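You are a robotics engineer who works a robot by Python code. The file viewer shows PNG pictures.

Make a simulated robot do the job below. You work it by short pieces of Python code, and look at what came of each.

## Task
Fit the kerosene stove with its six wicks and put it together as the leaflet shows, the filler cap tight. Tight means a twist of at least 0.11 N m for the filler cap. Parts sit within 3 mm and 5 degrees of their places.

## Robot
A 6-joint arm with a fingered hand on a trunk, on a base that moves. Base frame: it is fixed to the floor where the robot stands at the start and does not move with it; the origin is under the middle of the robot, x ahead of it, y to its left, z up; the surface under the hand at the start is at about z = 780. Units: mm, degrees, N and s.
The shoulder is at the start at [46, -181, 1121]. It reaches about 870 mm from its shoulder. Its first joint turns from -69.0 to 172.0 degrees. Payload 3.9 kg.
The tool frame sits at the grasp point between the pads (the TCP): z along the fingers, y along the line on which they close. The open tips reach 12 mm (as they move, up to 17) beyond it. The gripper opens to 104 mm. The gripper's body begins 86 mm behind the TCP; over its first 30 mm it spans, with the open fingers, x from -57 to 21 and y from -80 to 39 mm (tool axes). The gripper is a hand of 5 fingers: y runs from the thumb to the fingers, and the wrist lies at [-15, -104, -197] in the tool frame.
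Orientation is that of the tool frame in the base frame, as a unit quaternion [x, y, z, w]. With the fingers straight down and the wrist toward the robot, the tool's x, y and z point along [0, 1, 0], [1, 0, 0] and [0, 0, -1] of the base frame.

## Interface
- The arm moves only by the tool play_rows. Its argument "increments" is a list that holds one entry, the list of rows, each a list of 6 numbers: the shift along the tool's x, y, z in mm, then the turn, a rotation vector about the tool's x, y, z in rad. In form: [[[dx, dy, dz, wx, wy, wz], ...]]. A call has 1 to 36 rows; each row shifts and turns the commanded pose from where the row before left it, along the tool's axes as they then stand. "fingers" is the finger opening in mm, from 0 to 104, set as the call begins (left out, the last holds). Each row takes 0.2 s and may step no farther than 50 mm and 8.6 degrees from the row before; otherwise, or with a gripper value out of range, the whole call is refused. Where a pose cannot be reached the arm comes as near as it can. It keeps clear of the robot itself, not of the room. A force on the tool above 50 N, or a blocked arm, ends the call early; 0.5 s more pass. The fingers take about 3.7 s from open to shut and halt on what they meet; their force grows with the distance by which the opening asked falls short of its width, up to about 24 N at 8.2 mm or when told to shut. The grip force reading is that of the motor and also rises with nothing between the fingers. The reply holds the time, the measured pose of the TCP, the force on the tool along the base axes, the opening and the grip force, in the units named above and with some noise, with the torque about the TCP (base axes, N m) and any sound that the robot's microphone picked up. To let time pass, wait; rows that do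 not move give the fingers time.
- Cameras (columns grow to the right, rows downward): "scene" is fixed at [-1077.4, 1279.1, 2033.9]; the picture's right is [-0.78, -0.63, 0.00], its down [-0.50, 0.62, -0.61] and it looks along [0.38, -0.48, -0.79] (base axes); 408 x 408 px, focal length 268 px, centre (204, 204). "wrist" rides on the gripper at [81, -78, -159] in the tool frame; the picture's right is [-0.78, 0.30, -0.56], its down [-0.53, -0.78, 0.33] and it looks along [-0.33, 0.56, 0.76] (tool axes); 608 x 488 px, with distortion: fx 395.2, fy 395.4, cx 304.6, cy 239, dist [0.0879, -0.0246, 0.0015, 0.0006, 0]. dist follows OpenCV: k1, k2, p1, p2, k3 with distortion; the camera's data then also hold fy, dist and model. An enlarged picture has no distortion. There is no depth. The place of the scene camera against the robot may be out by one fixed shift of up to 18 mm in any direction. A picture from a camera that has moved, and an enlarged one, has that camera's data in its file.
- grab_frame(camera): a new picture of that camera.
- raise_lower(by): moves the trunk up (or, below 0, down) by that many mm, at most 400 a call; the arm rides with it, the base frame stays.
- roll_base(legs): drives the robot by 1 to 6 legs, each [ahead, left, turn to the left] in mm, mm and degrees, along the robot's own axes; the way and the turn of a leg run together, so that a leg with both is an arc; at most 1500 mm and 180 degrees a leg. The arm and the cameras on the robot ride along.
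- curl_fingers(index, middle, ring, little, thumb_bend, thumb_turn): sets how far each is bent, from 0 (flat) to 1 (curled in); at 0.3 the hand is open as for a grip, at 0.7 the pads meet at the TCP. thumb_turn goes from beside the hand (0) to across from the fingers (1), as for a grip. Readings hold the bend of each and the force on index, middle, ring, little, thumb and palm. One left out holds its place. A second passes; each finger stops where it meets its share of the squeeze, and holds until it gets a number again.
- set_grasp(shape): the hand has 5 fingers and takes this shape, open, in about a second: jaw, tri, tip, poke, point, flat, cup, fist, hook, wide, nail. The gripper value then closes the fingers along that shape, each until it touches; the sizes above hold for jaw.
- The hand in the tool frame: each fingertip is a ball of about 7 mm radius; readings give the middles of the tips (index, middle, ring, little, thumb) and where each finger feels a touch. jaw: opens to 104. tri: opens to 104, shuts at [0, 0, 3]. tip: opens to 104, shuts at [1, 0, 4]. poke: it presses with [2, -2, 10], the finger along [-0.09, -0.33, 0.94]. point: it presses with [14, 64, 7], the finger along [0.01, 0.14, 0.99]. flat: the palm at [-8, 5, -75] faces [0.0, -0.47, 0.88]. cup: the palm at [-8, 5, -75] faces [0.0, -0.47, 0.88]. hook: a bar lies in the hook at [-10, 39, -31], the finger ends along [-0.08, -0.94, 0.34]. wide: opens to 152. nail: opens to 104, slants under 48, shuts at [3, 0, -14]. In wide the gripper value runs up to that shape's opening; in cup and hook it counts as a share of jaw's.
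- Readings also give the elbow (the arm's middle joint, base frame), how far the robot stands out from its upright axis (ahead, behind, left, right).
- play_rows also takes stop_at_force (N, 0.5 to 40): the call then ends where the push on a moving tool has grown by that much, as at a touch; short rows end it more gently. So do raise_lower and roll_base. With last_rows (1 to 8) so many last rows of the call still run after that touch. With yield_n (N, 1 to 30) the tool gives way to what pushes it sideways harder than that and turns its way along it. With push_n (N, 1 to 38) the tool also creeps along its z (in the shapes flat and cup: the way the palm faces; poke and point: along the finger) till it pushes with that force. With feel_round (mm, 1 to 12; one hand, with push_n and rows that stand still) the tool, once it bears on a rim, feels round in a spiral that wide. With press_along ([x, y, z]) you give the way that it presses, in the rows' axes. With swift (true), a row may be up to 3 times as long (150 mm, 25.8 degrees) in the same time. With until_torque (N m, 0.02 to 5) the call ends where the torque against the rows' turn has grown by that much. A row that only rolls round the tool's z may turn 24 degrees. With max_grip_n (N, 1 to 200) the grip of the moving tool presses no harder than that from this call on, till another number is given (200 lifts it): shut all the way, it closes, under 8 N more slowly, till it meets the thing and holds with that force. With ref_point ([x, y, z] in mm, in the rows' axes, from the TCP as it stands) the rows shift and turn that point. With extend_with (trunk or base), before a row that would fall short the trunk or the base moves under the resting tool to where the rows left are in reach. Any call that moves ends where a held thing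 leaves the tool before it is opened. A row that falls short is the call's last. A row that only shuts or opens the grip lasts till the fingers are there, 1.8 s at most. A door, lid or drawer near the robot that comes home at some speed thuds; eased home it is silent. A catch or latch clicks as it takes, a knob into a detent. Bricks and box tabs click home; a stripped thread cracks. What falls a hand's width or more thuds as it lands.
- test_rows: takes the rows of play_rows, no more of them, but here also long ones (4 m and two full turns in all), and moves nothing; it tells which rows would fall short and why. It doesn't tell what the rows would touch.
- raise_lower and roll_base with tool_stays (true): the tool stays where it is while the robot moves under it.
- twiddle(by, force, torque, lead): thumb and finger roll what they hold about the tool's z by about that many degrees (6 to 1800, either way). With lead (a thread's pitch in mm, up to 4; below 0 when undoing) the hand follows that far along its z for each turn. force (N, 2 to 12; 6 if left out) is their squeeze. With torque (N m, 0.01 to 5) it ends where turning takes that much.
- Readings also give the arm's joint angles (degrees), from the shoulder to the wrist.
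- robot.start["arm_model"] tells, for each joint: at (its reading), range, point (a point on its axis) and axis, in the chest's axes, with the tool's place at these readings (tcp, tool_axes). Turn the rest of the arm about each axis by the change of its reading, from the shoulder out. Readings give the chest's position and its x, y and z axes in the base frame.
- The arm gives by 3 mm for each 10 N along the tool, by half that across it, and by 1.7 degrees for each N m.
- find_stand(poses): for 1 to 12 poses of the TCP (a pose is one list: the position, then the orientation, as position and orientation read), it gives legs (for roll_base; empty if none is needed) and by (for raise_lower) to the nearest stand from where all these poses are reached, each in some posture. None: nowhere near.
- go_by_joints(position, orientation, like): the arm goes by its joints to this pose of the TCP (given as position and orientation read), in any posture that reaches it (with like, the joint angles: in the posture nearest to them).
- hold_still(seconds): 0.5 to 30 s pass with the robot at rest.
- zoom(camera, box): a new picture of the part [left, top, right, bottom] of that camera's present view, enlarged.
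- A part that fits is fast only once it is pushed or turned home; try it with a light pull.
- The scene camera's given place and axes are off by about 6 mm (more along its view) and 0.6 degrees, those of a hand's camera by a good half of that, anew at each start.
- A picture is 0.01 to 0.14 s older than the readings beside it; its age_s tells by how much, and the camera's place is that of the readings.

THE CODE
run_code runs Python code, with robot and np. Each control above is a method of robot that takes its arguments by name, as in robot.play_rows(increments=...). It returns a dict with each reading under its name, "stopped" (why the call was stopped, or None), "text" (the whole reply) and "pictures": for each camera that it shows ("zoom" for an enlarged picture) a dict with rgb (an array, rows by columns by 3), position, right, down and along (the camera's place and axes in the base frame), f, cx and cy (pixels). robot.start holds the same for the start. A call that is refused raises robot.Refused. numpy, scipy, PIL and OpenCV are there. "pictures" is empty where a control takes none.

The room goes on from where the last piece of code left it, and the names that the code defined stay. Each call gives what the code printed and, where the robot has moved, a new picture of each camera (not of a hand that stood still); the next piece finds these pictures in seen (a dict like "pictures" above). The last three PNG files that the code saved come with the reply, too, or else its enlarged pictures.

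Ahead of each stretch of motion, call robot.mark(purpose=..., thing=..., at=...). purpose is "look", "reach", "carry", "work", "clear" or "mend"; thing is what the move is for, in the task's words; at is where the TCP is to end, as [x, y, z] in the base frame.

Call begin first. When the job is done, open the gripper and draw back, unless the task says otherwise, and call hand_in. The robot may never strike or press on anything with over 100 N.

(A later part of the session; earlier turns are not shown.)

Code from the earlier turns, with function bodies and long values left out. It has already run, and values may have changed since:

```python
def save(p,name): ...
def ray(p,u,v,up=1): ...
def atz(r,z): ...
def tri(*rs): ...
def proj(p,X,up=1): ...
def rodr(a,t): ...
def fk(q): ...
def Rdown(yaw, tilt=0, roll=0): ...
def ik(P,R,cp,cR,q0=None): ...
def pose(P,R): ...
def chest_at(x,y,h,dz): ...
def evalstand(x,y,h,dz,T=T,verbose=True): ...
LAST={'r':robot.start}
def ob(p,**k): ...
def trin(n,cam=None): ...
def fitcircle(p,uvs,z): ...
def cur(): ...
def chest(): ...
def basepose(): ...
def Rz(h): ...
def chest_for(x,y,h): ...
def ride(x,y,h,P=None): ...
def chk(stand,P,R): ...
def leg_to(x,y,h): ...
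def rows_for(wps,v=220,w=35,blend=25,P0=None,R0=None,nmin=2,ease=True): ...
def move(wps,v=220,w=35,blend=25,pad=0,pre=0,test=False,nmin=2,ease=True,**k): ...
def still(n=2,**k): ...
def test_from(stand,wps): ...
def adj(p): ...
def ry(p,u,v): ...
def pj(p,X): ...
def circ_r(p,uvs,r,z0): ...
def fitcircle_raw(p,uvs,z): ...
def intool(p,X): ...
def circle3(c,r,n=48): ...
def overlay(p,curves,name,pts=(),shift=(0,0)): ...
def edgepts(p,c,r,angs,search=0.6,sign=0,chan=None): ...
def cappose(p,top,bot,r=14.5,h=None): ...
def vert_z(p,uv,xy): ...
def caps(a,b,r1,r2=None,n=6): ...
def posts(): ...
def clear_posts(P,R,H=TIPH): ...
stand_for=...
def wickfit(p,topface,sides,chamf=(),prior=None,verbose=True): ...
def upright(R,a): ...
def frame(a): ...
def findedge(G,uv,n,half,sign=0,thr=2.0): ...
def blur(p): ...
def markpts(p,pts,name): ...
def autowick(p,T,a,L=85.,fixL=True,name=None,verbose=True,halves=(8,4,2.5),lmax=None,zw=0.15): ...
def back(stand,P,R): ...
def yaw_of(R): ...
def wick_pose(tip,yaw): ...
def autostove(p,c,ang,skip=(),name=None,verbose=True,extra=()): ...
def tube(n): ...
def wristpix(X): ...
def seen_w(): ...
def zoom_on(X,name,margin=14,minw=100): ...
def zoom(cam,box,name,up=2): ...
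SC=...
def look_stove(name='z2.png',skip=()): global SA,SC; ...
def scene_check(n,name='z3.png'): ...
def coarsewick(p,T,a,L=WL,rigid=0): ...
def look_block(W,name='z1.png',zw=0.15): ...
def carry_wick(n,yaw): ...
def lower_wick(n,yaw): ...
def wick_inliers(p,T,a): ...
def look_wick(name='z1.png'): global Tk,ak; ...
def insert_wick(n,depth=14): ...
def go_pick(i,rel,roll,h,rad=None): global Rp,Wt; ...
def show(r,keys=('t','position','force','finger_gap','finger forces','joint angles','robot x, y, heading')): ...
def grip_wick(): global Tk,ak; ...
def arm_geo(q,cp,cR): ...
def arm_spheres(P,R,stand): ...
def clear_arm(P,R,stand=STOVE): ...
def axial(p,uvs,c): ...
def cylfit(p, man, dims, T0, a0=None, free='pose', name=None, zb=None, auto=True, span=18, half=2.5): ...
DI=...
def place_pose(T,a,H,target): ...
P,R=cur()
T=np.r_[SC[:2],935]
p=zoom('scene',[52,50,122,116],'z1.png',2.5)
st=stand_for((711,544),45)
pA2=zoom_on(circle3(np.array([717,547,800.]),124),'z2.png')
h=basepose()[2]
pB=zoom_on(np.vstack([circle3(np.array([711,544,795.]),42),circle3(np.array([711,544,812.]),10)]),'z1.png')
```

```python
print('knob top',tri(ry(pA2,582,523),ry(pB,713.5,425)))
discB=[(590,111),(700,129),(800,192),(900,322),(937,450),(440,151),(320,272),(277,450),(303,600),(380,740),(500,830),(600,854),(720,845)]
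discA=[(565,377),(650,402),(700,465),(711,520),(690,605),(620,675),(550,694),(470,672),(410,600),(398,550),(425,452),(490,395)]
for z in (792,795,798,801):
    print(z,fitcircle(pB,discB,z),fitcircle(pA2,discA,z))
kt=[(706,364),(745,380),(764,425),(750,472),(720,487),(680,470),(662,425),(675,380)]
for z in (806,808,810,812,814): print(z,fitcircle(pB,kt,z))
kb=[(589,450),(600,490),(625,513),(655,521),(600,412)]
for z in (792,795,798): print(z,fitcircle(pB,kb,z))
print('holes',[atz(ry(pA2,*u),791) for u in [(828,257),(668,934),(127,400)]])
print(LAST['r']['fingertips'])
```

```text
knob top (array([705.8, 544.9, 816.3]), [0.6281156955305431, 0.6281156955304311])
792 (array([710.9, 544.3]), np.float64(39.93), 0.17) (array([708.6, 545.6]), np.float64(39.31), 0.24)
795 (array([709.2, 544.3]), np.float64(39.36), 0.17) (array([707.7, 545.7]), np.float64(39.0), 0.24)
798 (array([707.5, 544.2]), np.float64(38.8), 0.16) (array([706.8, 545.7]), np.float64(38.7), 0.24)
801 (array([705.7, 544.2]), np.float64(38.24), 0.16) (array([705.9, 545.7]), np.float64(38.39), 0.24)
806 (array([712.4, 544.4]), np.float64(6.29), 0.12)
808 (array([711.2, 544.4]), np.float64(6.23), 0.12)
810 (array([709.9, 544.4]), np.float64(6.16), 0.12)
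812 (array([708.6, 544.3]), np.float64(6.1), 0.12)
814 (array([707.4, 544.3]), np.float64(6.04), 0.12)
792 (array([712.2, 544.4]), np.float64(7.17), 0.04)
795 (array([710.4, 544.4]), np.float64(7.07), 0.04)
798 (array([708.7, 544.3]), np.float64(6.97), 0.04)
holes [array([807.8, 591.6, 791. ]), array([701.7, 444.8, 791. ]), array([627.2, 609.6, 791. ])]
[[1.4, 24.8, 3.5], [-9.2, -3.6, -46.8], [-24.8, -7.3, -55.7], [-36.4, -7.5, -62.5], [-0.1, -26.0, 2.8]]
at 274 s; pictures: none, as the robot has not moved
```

```python
Rg=Rdown(basepose()[2]-2,-4)
K=np.array([707.6,544.4,807.5])
Pg=K-Rg@np.array([0.5,0.5,3.5]);print(Pg)
robot.mark(purpose='reach',thing='lid of the inner sleeve',at=[float(x) for x in Pg])
r=move([(Pg+[0,0,14],Rg),(Pg,Rg)],v=80,fingers=28,blend=6)
pC=zoom_on(np.vstack([circle3(np.array([708,544,797.]),42),circle3(np.array([708,544,812.]),10)]),'z1.png')
print(r['touch'],r['fingertips'])
```

```text
[707.4 543.5 811. ]
stopped: None | t=275.3 position=[708.9, 542.4, 812.8] force=[-0.6, -0.9, 1.9] finger_gap=26.7 finger forces=[0.0, 0.0, 0.0, 0.1, 1.7, 0.0] joint angles=[28.2, 1.9, 0.0, 66.2, 0.3, -52.3, 1.9] robot x, y, heading=[98.3, 280.6, 45.3]
   extra: {'touch': [None, None, None, None, [4.6, -25.2, 12.1]]}
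[None, None, None, None, [4.6, -25.2, 12.1]] [[-0.1, 21.3, 3.8], [-9.2, -3.6, -46.8], [-25.3, -7.1, -55.3], [-36.4, -7.5, -62.5], [1.2, -21.2, 2.6]]
at 275 s; pictures: scene, wrist, z1.png
```

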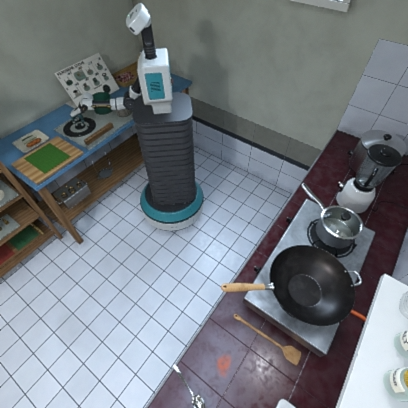

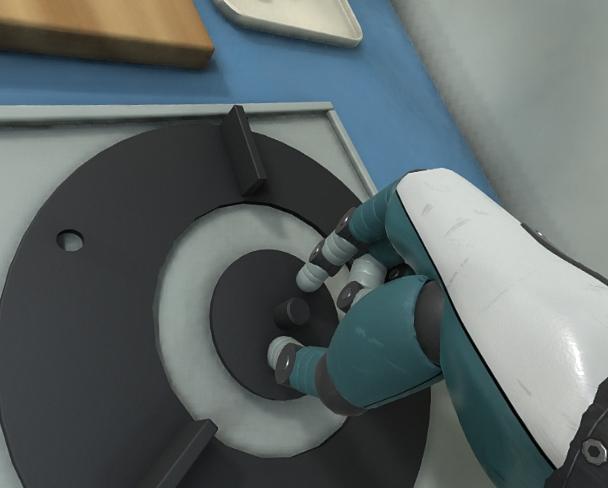

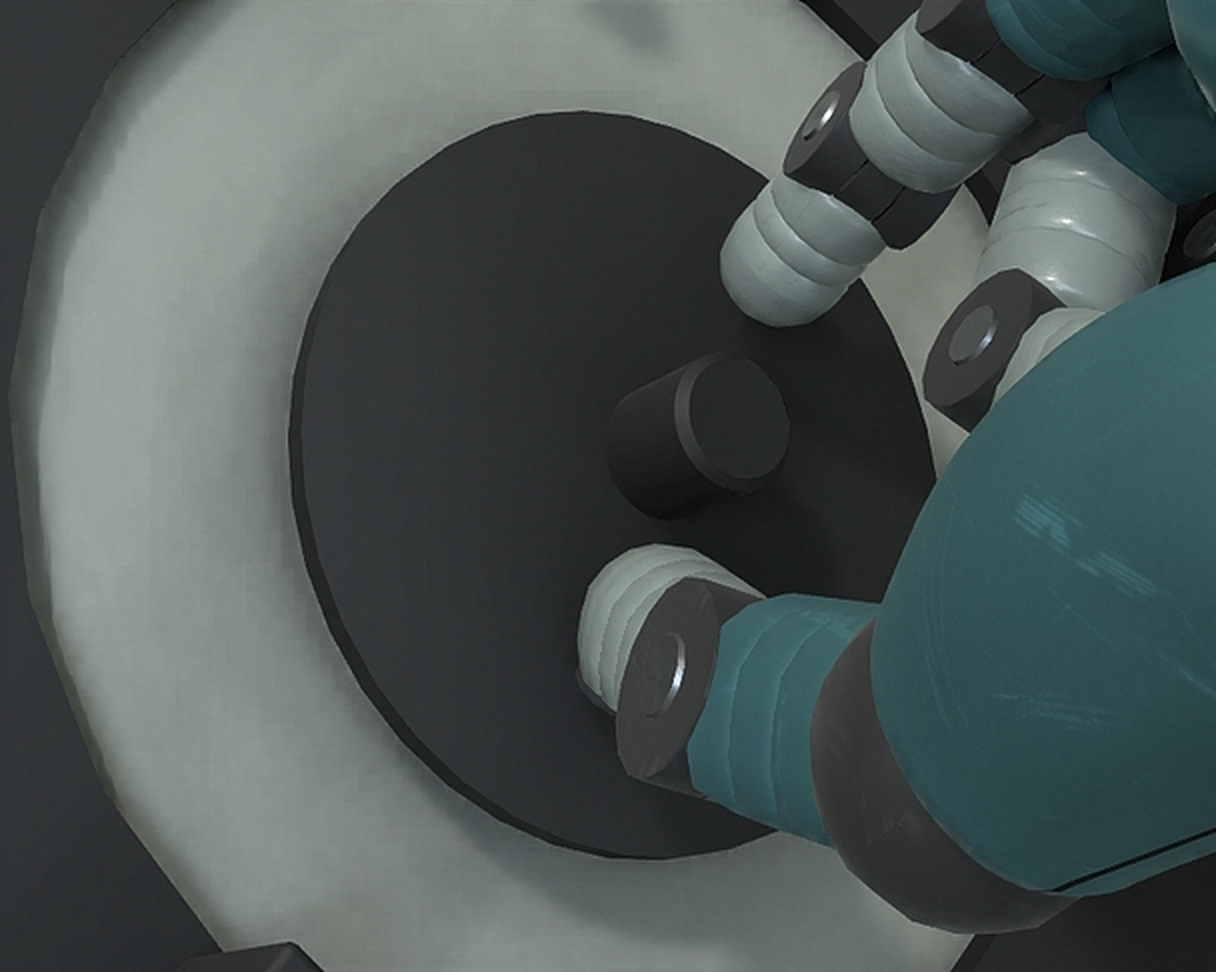

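```python
P,R=cur();tw=P+R@np.array([4.6,-25.2,12.1]);print('touch',tw)
discC=[(580,111),(690,135),(765,180),(870,292),(930,430),(450,147),(332,268),(302,440),(330,600),(405,733),(520,822),(640,855),(760,838)]
ktC=[(730,354),(770,374),(789,425),(775,466),(748,479),(708,460),(689,412),(702,369)]
kbC=[(608,440),(618,480),(645,511),(670,519),(620,400)]
c,rr,e=fitcircle(pC,discC,tw[2]);print(c,rr,e,fitcircle(pC,kbC,tw[2]))
print(axial(pC,ktC,np.r_[c,tw[2]]), axial(pC,[(289,440),(320,610),(395,742),(295,365)],np.r_[c,tw[2]]))
print('knob in tool',intool(pC,np.r_[c,tw[2]+11]), yaw_of(R), R)
```

```text
touch [688.  529.3 798.9]
[706.3 543.6] 38.34 0.24 (array([708.7, 543.8]), np.float64(7.26), 0.04)
([6.03, 16.11], 0.18) ([38.11, -3.39], 0.22)
knob in tool [ 2.7 -1.3  2.8] 42.92198855947072 [[-0.7  0.7  0.1]
 [ 0.7  0.7  0.1]
 [ 0.   0.1 -1. ]]
at 275 s; pictures: none, as the robot has not moved
```

```python
r=show(robot.play_rows(increments=[[[0,0,-2.3,0,0,0],[0]*6,[0]*6]],fingers=0,max_grip_n=9))
print(r['touch'],r['fingertips'])
pD=zoom_on(np.vstack([circle3(np.array([708,544,797.]),42),circle3(np.array([708,544,812.]),10)]),'z1.png')
```

```text
stopped: None | t=276.5 position=[707.3, 542.1, 815.5] force=[0.6, 0.1, -0.9] finger_gap=10.0 finger forces=[5.5, 0.0, 0.0, 0.0, 5.4, 0.0] joint angles=[28.1, 1.8, 0.0, 66.6, 0.2, -52.7, 1.9] robot x, y, heading=[98.3, 280.6, 45.3]
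   extra: {'mean force': [0.12, 0.06, 0.09], 'touch': [[0.8, 4.6, 4.1], None, None, None, [1.2, -9.0, 3.2]]}
[[0.8, 4.6, 4.1], None, None, None, [1.2, -9.0, 3.2]] [[0.9, 10.2, 4.6], [-9.1, -4.6, -48.6], [-25.0, -6.8, -57.2], [-36.2, -7.9, -62.6], [-0.7, -14.5, 2.8]]
at 276 s; pictures: scene, wrist, z1.png
```

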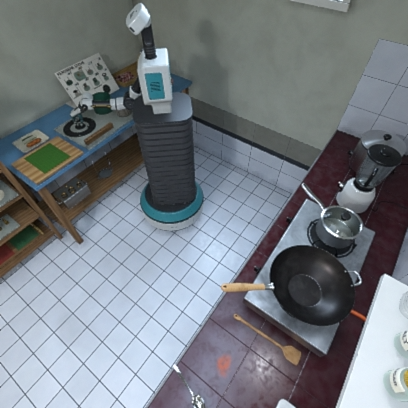

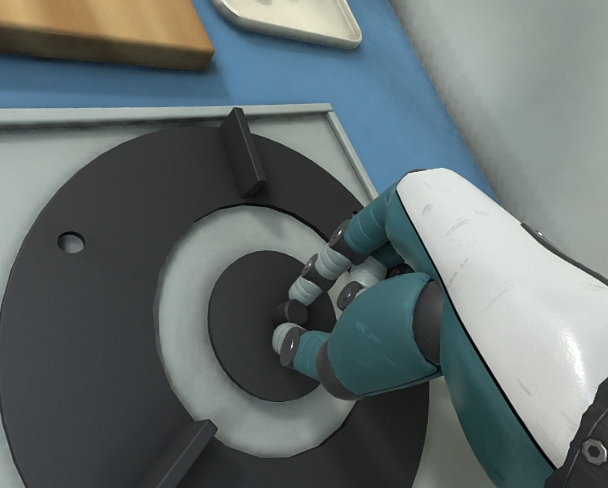

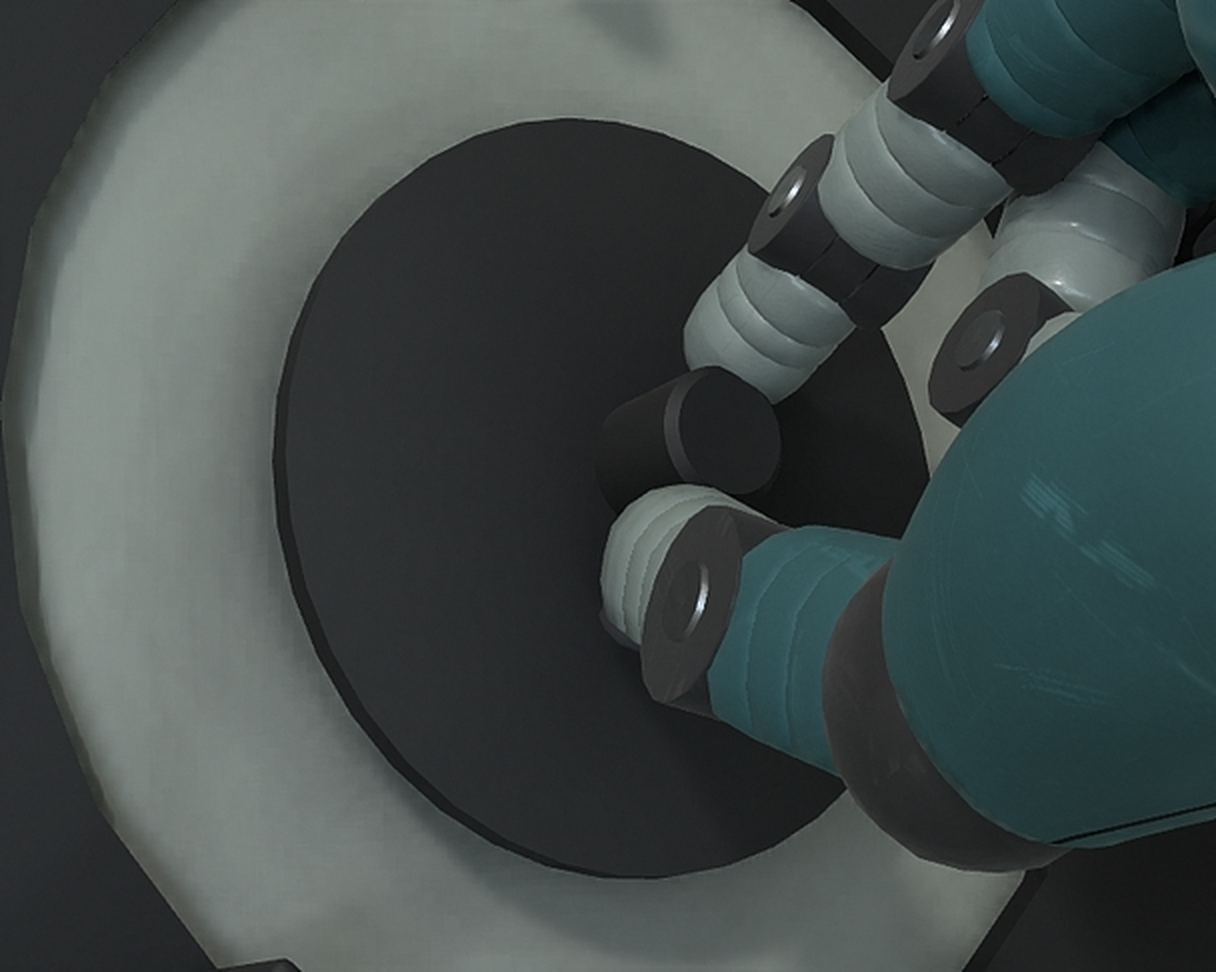

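```python
P,R=cur()
robot.mark(purpose='carry',thing='lid of the inner sleeve',at=[float(SC[0]),float(SC[1]),954.])
r=move([((P[0],P[1],1030),None)],v=180,pre=1)
print(r['touch'],r['fingertips'])
P,R=cur();C=P+[0,0,-17]
pE=zoom_on(np.vstack([circle3(C,44),circle3(C+[0,0,15],10)]),'z1.png')
```

```text
stopped: None | t=278.7 position=[706.8, 542.6, 1028.8] force=[-0.7, 0.0, 0.2] finger_gap=9.3 finger forces=[8.1, 0.0, 0.0, 0.0, 8.1, 0.0] joint angles=[38.9, 2.3, 0.0, 90.8, 0.7, -87.6, 1.7] robot x, y, heading=[98.3, 280.6, 45.3]
   extra: {'touch': [[1.1, 4.6, 3.8], None, None, None, [1.0, -9.3, 2.8]]}
[[1.1, 4.6, 3.8], None, None, None, [1.0, -9.3, 2.8]] [[0.9, 10.2, 4.6], [-8.2, -2.0, -58.8], [-25.9, -4.1, -66.1], [-37.7, -5.3, -69.6], [-0.7, -14.5, 2.8]]
at 279 s; pictures: scene, wrist, z1.png
```

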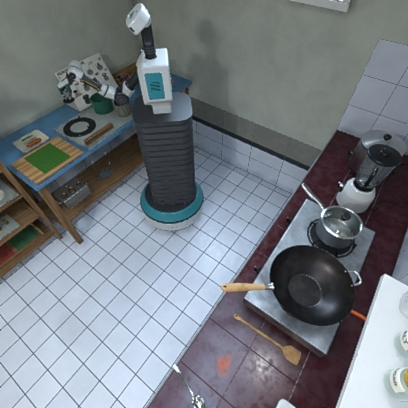

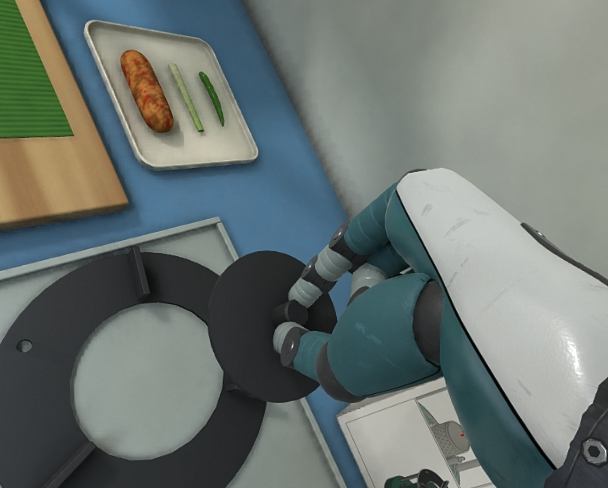

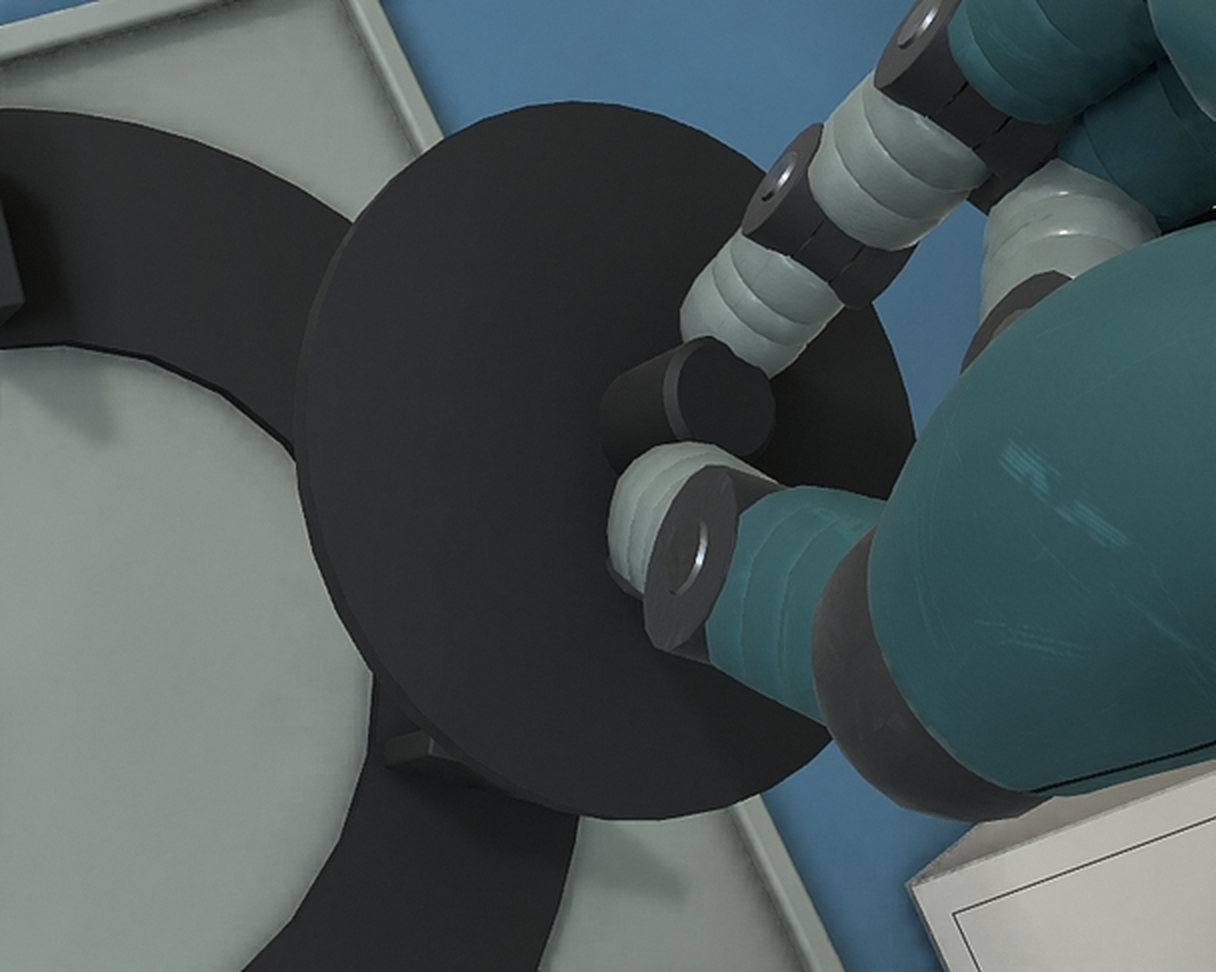

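```python
TD,aD,DL=cylfit(pD,{'to':[(570,118),(690,144),(440,155),(345,240),(905,380)],'bo':[(273,470),(305,630),(400,778),(520,857)]},(30,38.5,3),np.array([707,543,799.]),free='dims',zb=795.5,span=14)
TD2,aD2,_=cylfit(pD,{'to':[(570,118),(690,144),(440,155),(345,240),(905,380)],'bo':[(273,470),(305,630),(400,778),(520,857)]},(30,38.5,3),np.array([707,543,799.]),span=14)
TB2,aB2,_=cylfit(pB,{'to':[(590,111),(700,129),(800,192),(900,322),(937,450),(440,151),(720,845)],'bo':[(267,460),(295,605),(372,745)]},(30,38.5,3),np.array([707,543,799.]),span=14)
TE,aE,_=cylfit(pE,{'to':[(575,101),(700,129),(450,135),(380,190),(895,355),(790,775),(700,813)],'bo':[(305,520),(345,630)]},(30,38.5,3),cur()[0]+[0,0,-17],span=12,name='z2.png')
ps=seen['scene'];d=cur()[0]+[0,0,-15]-np.array(ps['position']);u=ps['cx']+ps['f']*(d@ps['right'])/(d@ps['along']);v=ps['cy']+ps['f']*(d@ps['down'])/(d@ps['along'])
p=zoom('scene',[int(u-12),int(v-12),int(u+12),int(v+12)],'z1.png',2.5)
```

```text
top [705.6 543.2 798.5] tilt [0. 0.] bottom [705.6 543.2 795.5] dims [-39016.75, 38.74, 2.99] in tool [ 2.  -1.7 16.9] med 0.061 69
top [705.1 543.2 799.1] tilt [0.2 0.5] bottom [705.2 543.3 796.1] dims [30.0, 38.5, 3.0] in tool [ 2.3 -2.  16.3] med 0.044 69
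top [707.  544.2 798.8] tilt [0.  0.2] bottom [707.  544.2 795.8] dims [30.0, 38.5, 3.0] in tool [ 3.  -6.1 50. ] med 0.025 84
top [ 704.4  543.5 1012.8] tilt [0.8 0.7] bottom [ 704.4  543.5 1009.9] dims [30.0, 38.5, 3.0] in tool [ 2.3 -2.4 15.8] med 0.047 62
at 279 s; pictures: z2.png, z1.png
```

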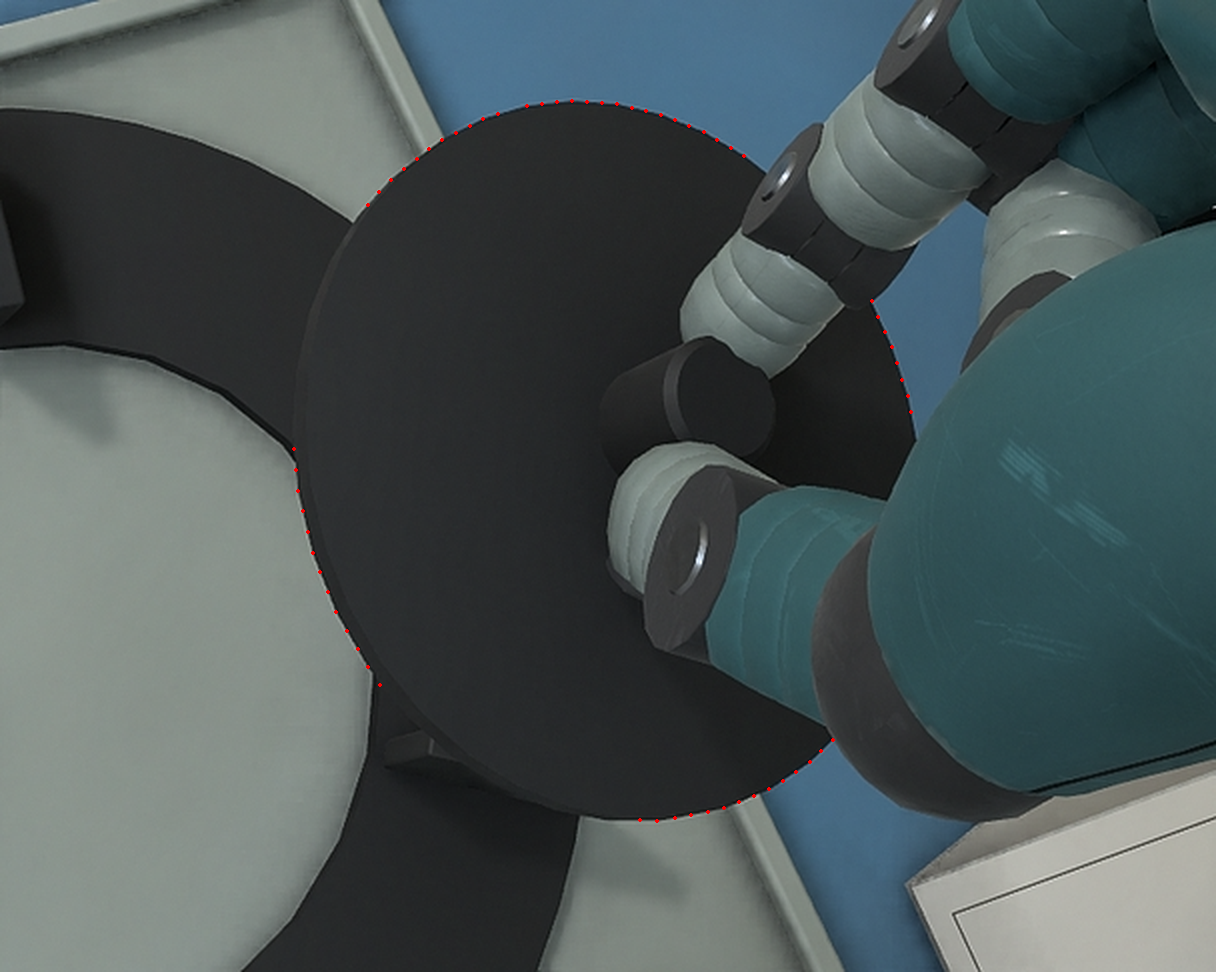

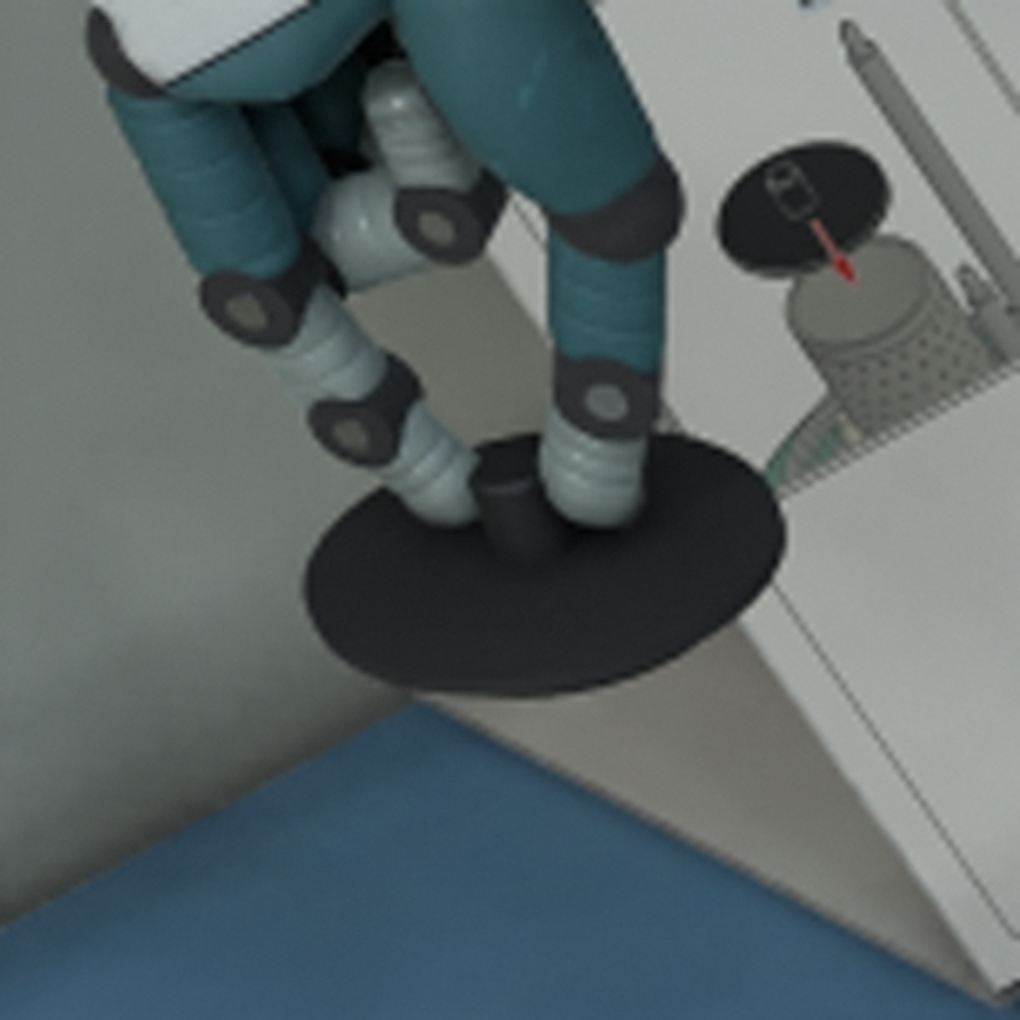

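```python
Lt=intool(pE,TE);La=pE['R'].T@aE
st=stand_for(SC[:2]+[1,-2],3);print(st)
show(robot.roll_base(legs=[leg_to(*st)]))
T=np.r_[SC[:2],935];P,R=cur()
pF=zoom_on(np.vstack([circle3(T,36),circle3(P+R@Lt,40)]),'z1.png')
overlay(pF,[circle3(T,31.03),circle3(T,33.78),circle3(P+R@Lt,38.5)],'z2.png')
```

```text
(np.float64(66.27817343797642), np.float64(-16.19385282768056), 3)
stopped: None | t=282.1 position=[692.3, -232.4, 1029.2] force=[-0.1, 0.2, -0.4] finger_gap=9.3 finger forces=[8.1, 0.0, 0.1, 0.0, 8.2, 0.0] joint angles=[38.9, 2.3, 0.0, 90.8, 0.7, -87.7, 1.7] robot x, y, heading=[65.8, -14.0, 3.0]
   extra: {'touch': [[0.8, 4.8, 4.1], None, None, None, [0.6, -9.7, 2.5]]}
at 282 s; pictures: scene, wrist, z1.png, z2.png
```

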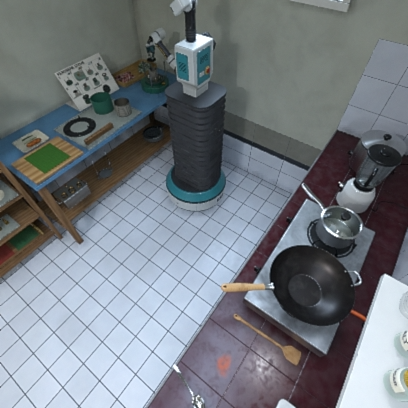

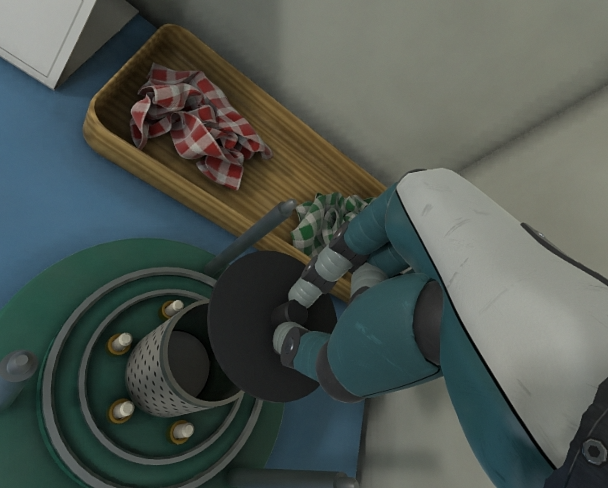

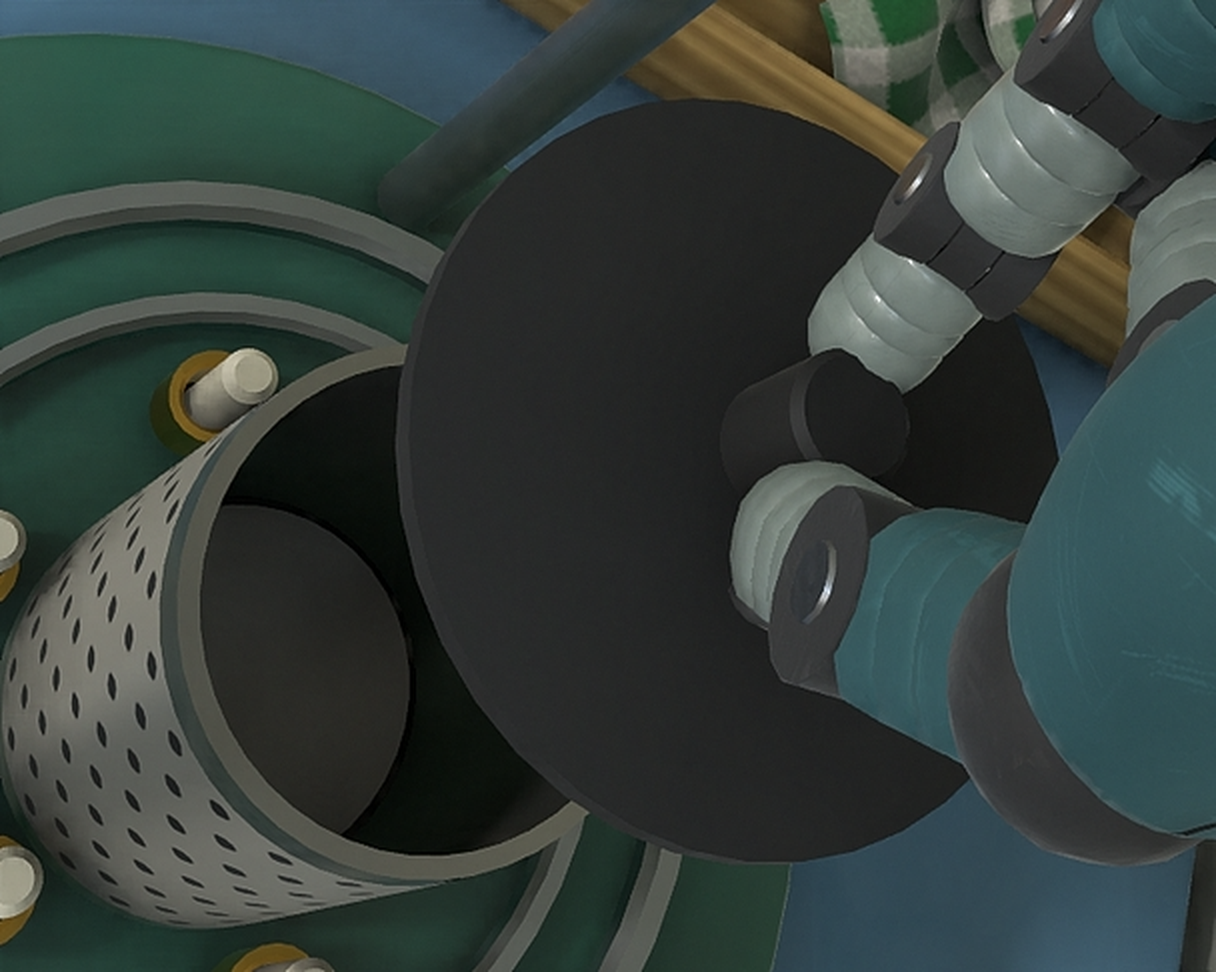

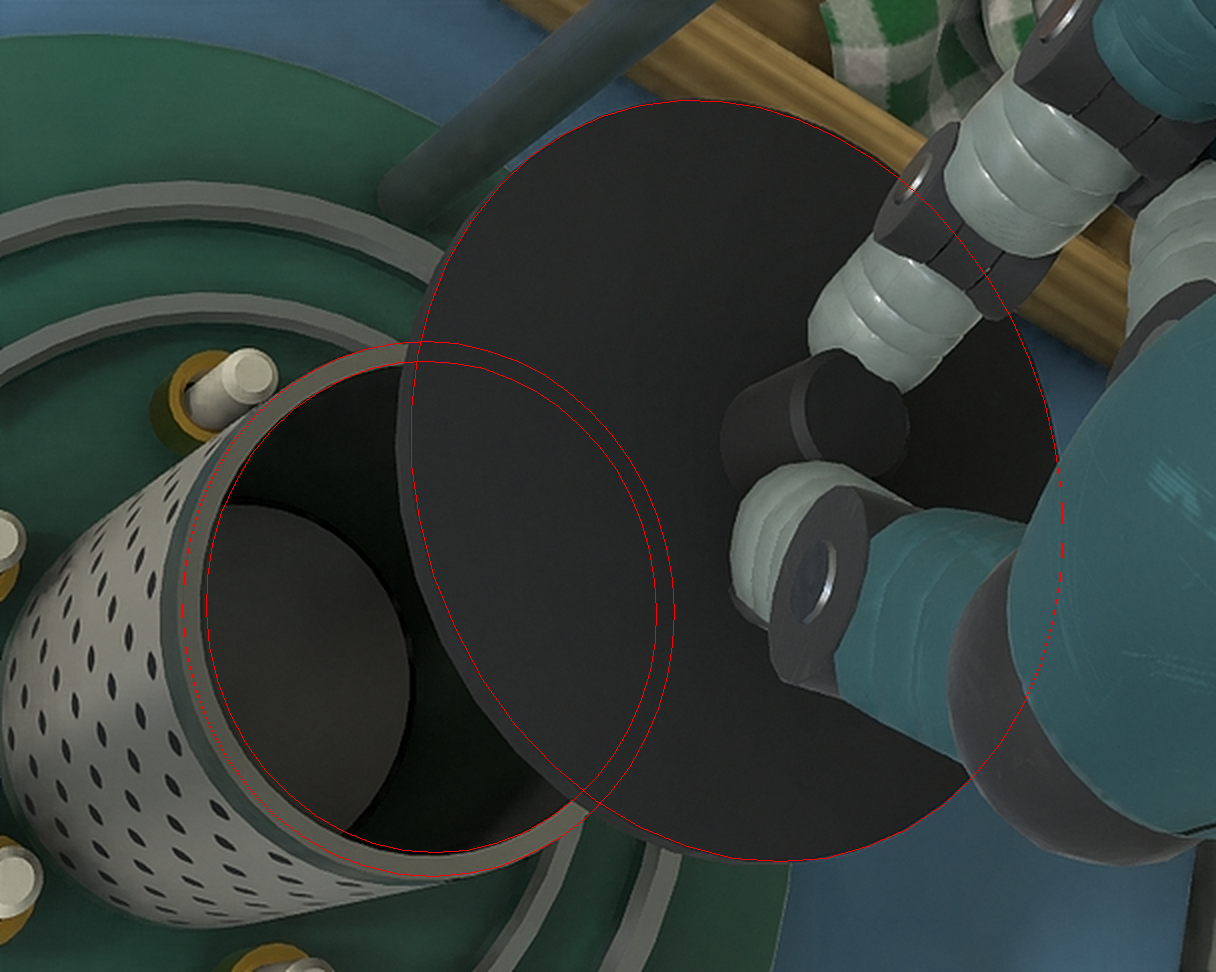

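```python
TS,_,_=cylfit(pF,{'ti':[(380,368),(280,420),(215,520),(201,620),(235,740),(320,823),(430,855),(540,824)]},DI,T,free='pos',span=12)
Lt=np.array([1.8,-2.7,16.3])
P,R=cur();Pn,Rn=place_pose(P+R@Lt,R@La,3,TS);print(Pn,clear_posts(Pn,Rn))
robot.mark(purpose='carry',thing='lid of the inner sleeve',at=[float(x) for x in Pn])
r=move([(Pn+[0,0,17],Rn)],v=120,pad=1)
P,R=cur()
pG=zoom_on(np.vstack([circle3(T,38),circle3(P+R@Lt,40)]),'z1.png')
overlay(pG,[circle3(TS,31.03),circle3(TS,33.78),circle3(P+R@Lt,38.5)],'z2.png')
p=zoom('scene',[140,52,168,80],'z3.png',2.5)
```

```text
top [ 691.2 -229.6  934.5] tilt [0. 0.] bottom [ 691.2 -229.6  849.5] dims [31.03, 33.78, 84.97] in tool [ 2.8 -8.1 94.4] med 0.024 62
[ 692.9 -231.4  953.9] [67.1 52.4 55.3]
stopped: None | t=283.4 position=[694.1, -232.2, 970.2] force=[0.3, -0.4, -0.3] finger_gap=9.3 finger forces=[8.2, 0.1, 0.0, 0.0, 8.1, 0.0] joint angles=[34.7, 2.3, 0.0, 86.3, 0.9, -79.9, 1.8] robot x, y, heading=[65.8, -14.0, 3.0]
   extra: {'touch': [[0.7, 5.4, 4.4], None, None, None, [0.7, -9.2, 3.0]]}
at 283 s; pictures: scene, wrist, z1.png, z2.png, z3.png
```

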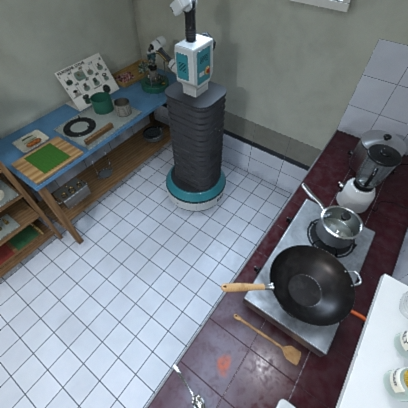

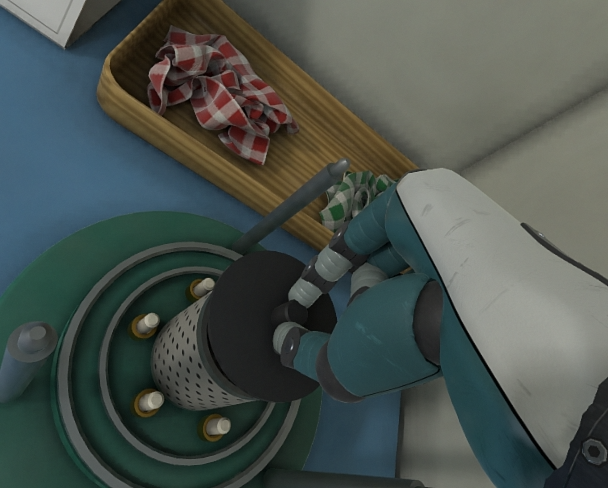

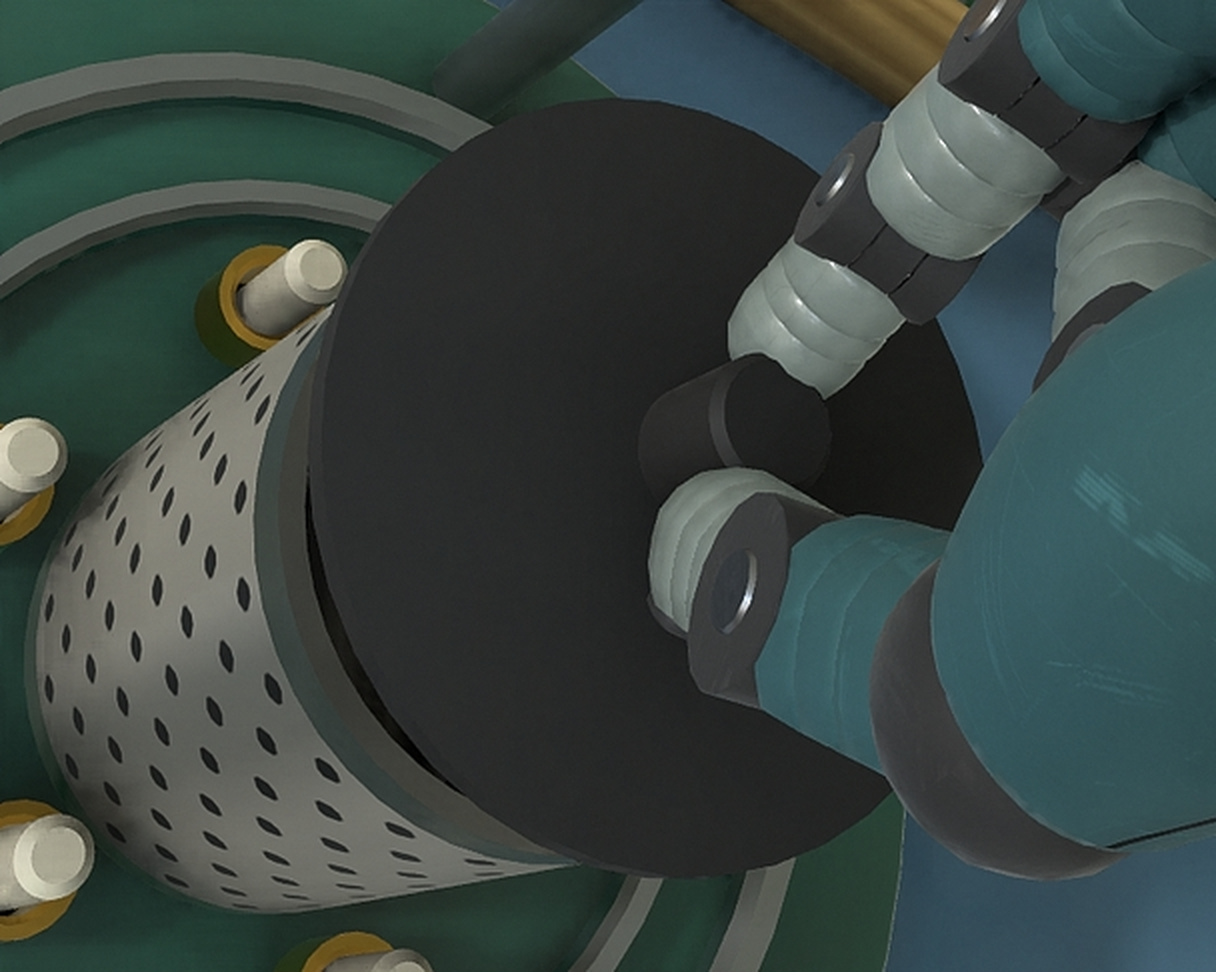

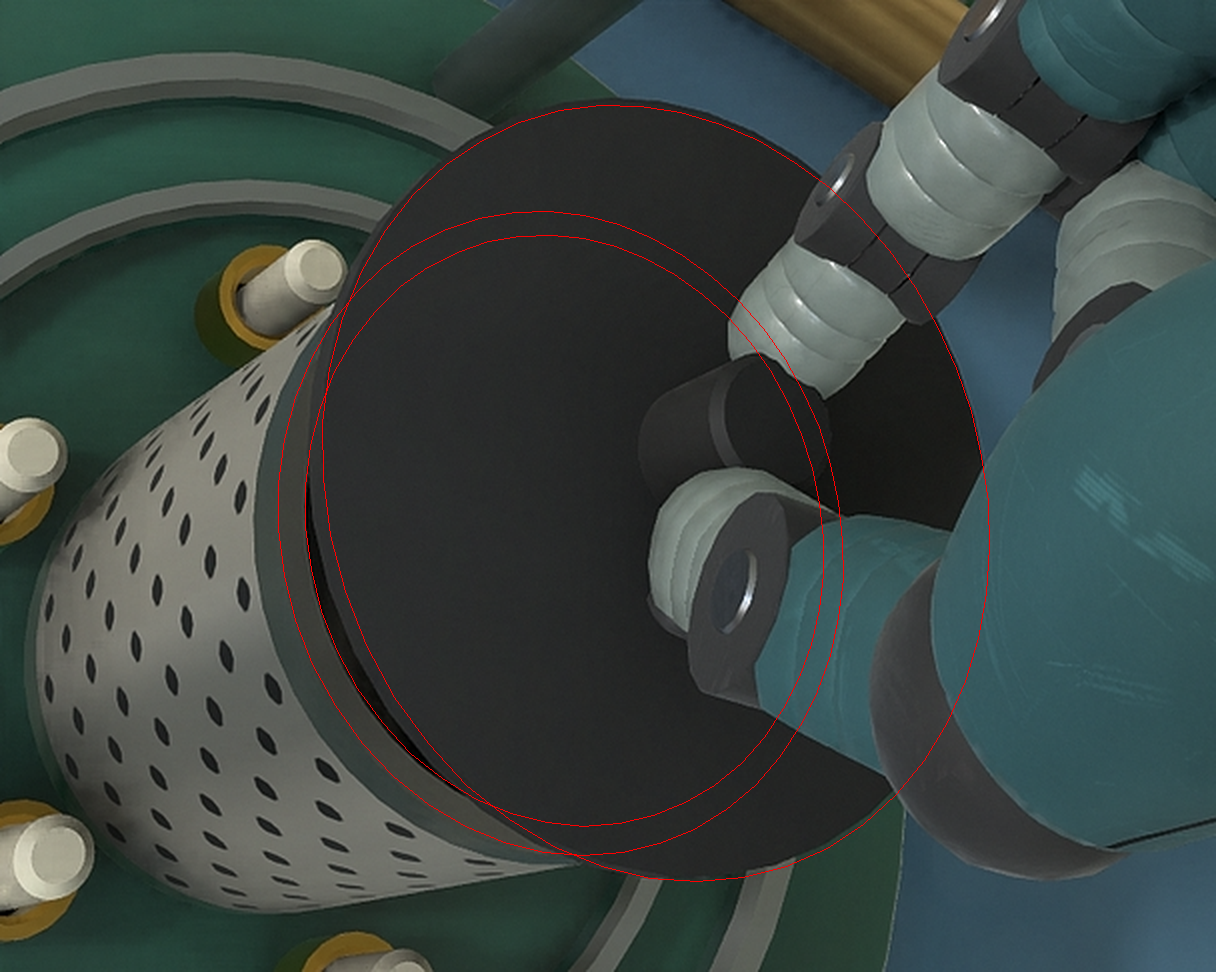

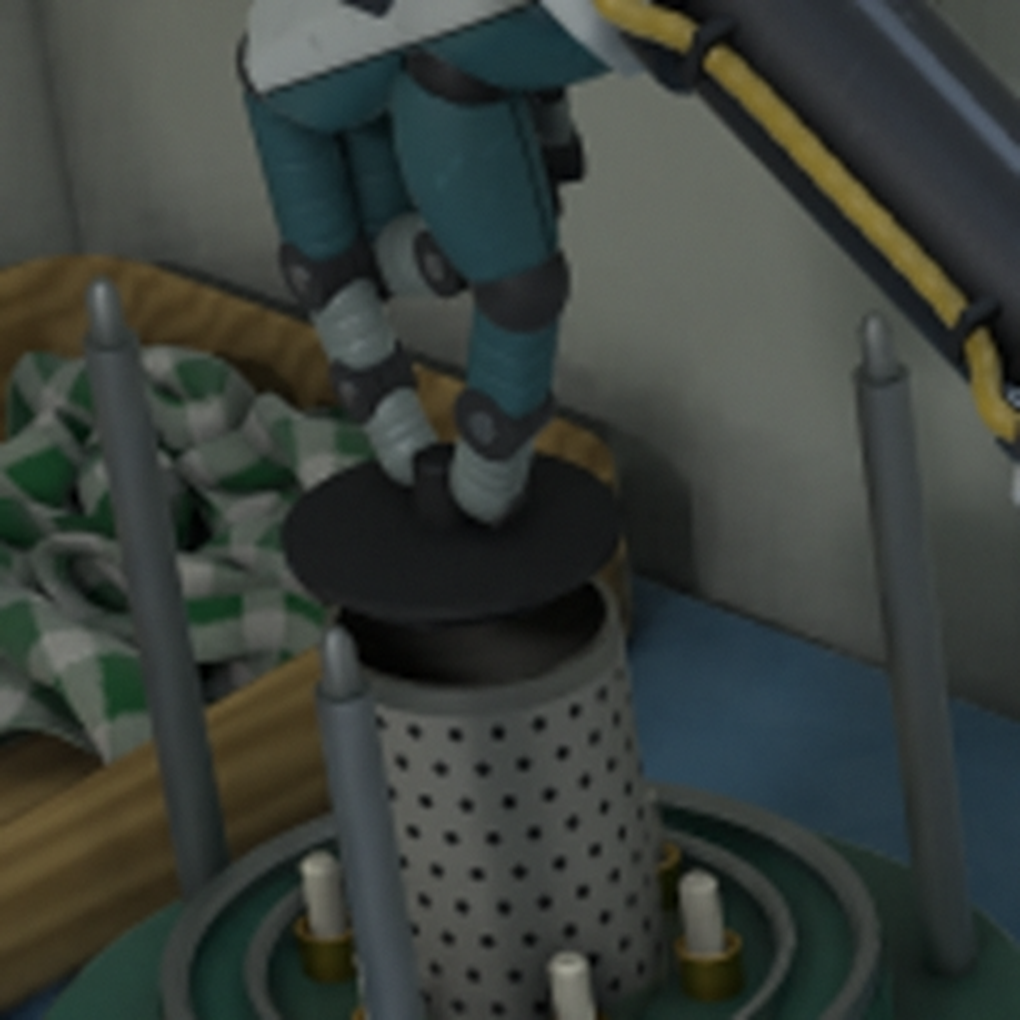

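```python
P,R=cur();d=TS[:2]-(P+R@np.array([2.0,-2.55,16.1]))[:2];print(d)
r=move([(np.r_[P[:2]+d,P[2]-6],None),(np.r_[P[:2]+d,Pn[2]-1.5],None)],v=20,blend=2,stop_at_force=2.5,pad=2)
P,R=cur()
pG=zoom_on(np.vstack([circle3(T,38),circle3(P+R@Lt,40)]),'z1.png')
overlay(pG,[circle3(TS,33.78),circle3(TS+[0,0,3],38.5),circle3(TS-[0,0,85],33.78)],'z1.png')
p=zoom('scene',[140,52,168,80],'z3.png',2.5)
```

```text
[-1.3  0.5]
stopped: None | t=285.4 position=[692.1, -231.8, 953.7] force=[0.6, -0.9, 0.9] finger_gap=9.3 finger forces=[8.7, 0.0, 0.0, 0.0, 8.4, 0.0] joint angles=[33.3, 2.1, 0.0, 85.2, 0.6, -77.3, 1.9] robot x, y, heading=[65.8, -14.0, 3.0]
   extra: {'mean force': [-0.7, -0.73, 1.19], 'touch': [[0.6, 5.5, 3.8], None, None, None, [0.7, -8.7, 2.5]]}
at 285 s; pictures: scene, wrist, z1.png, z3.png
```

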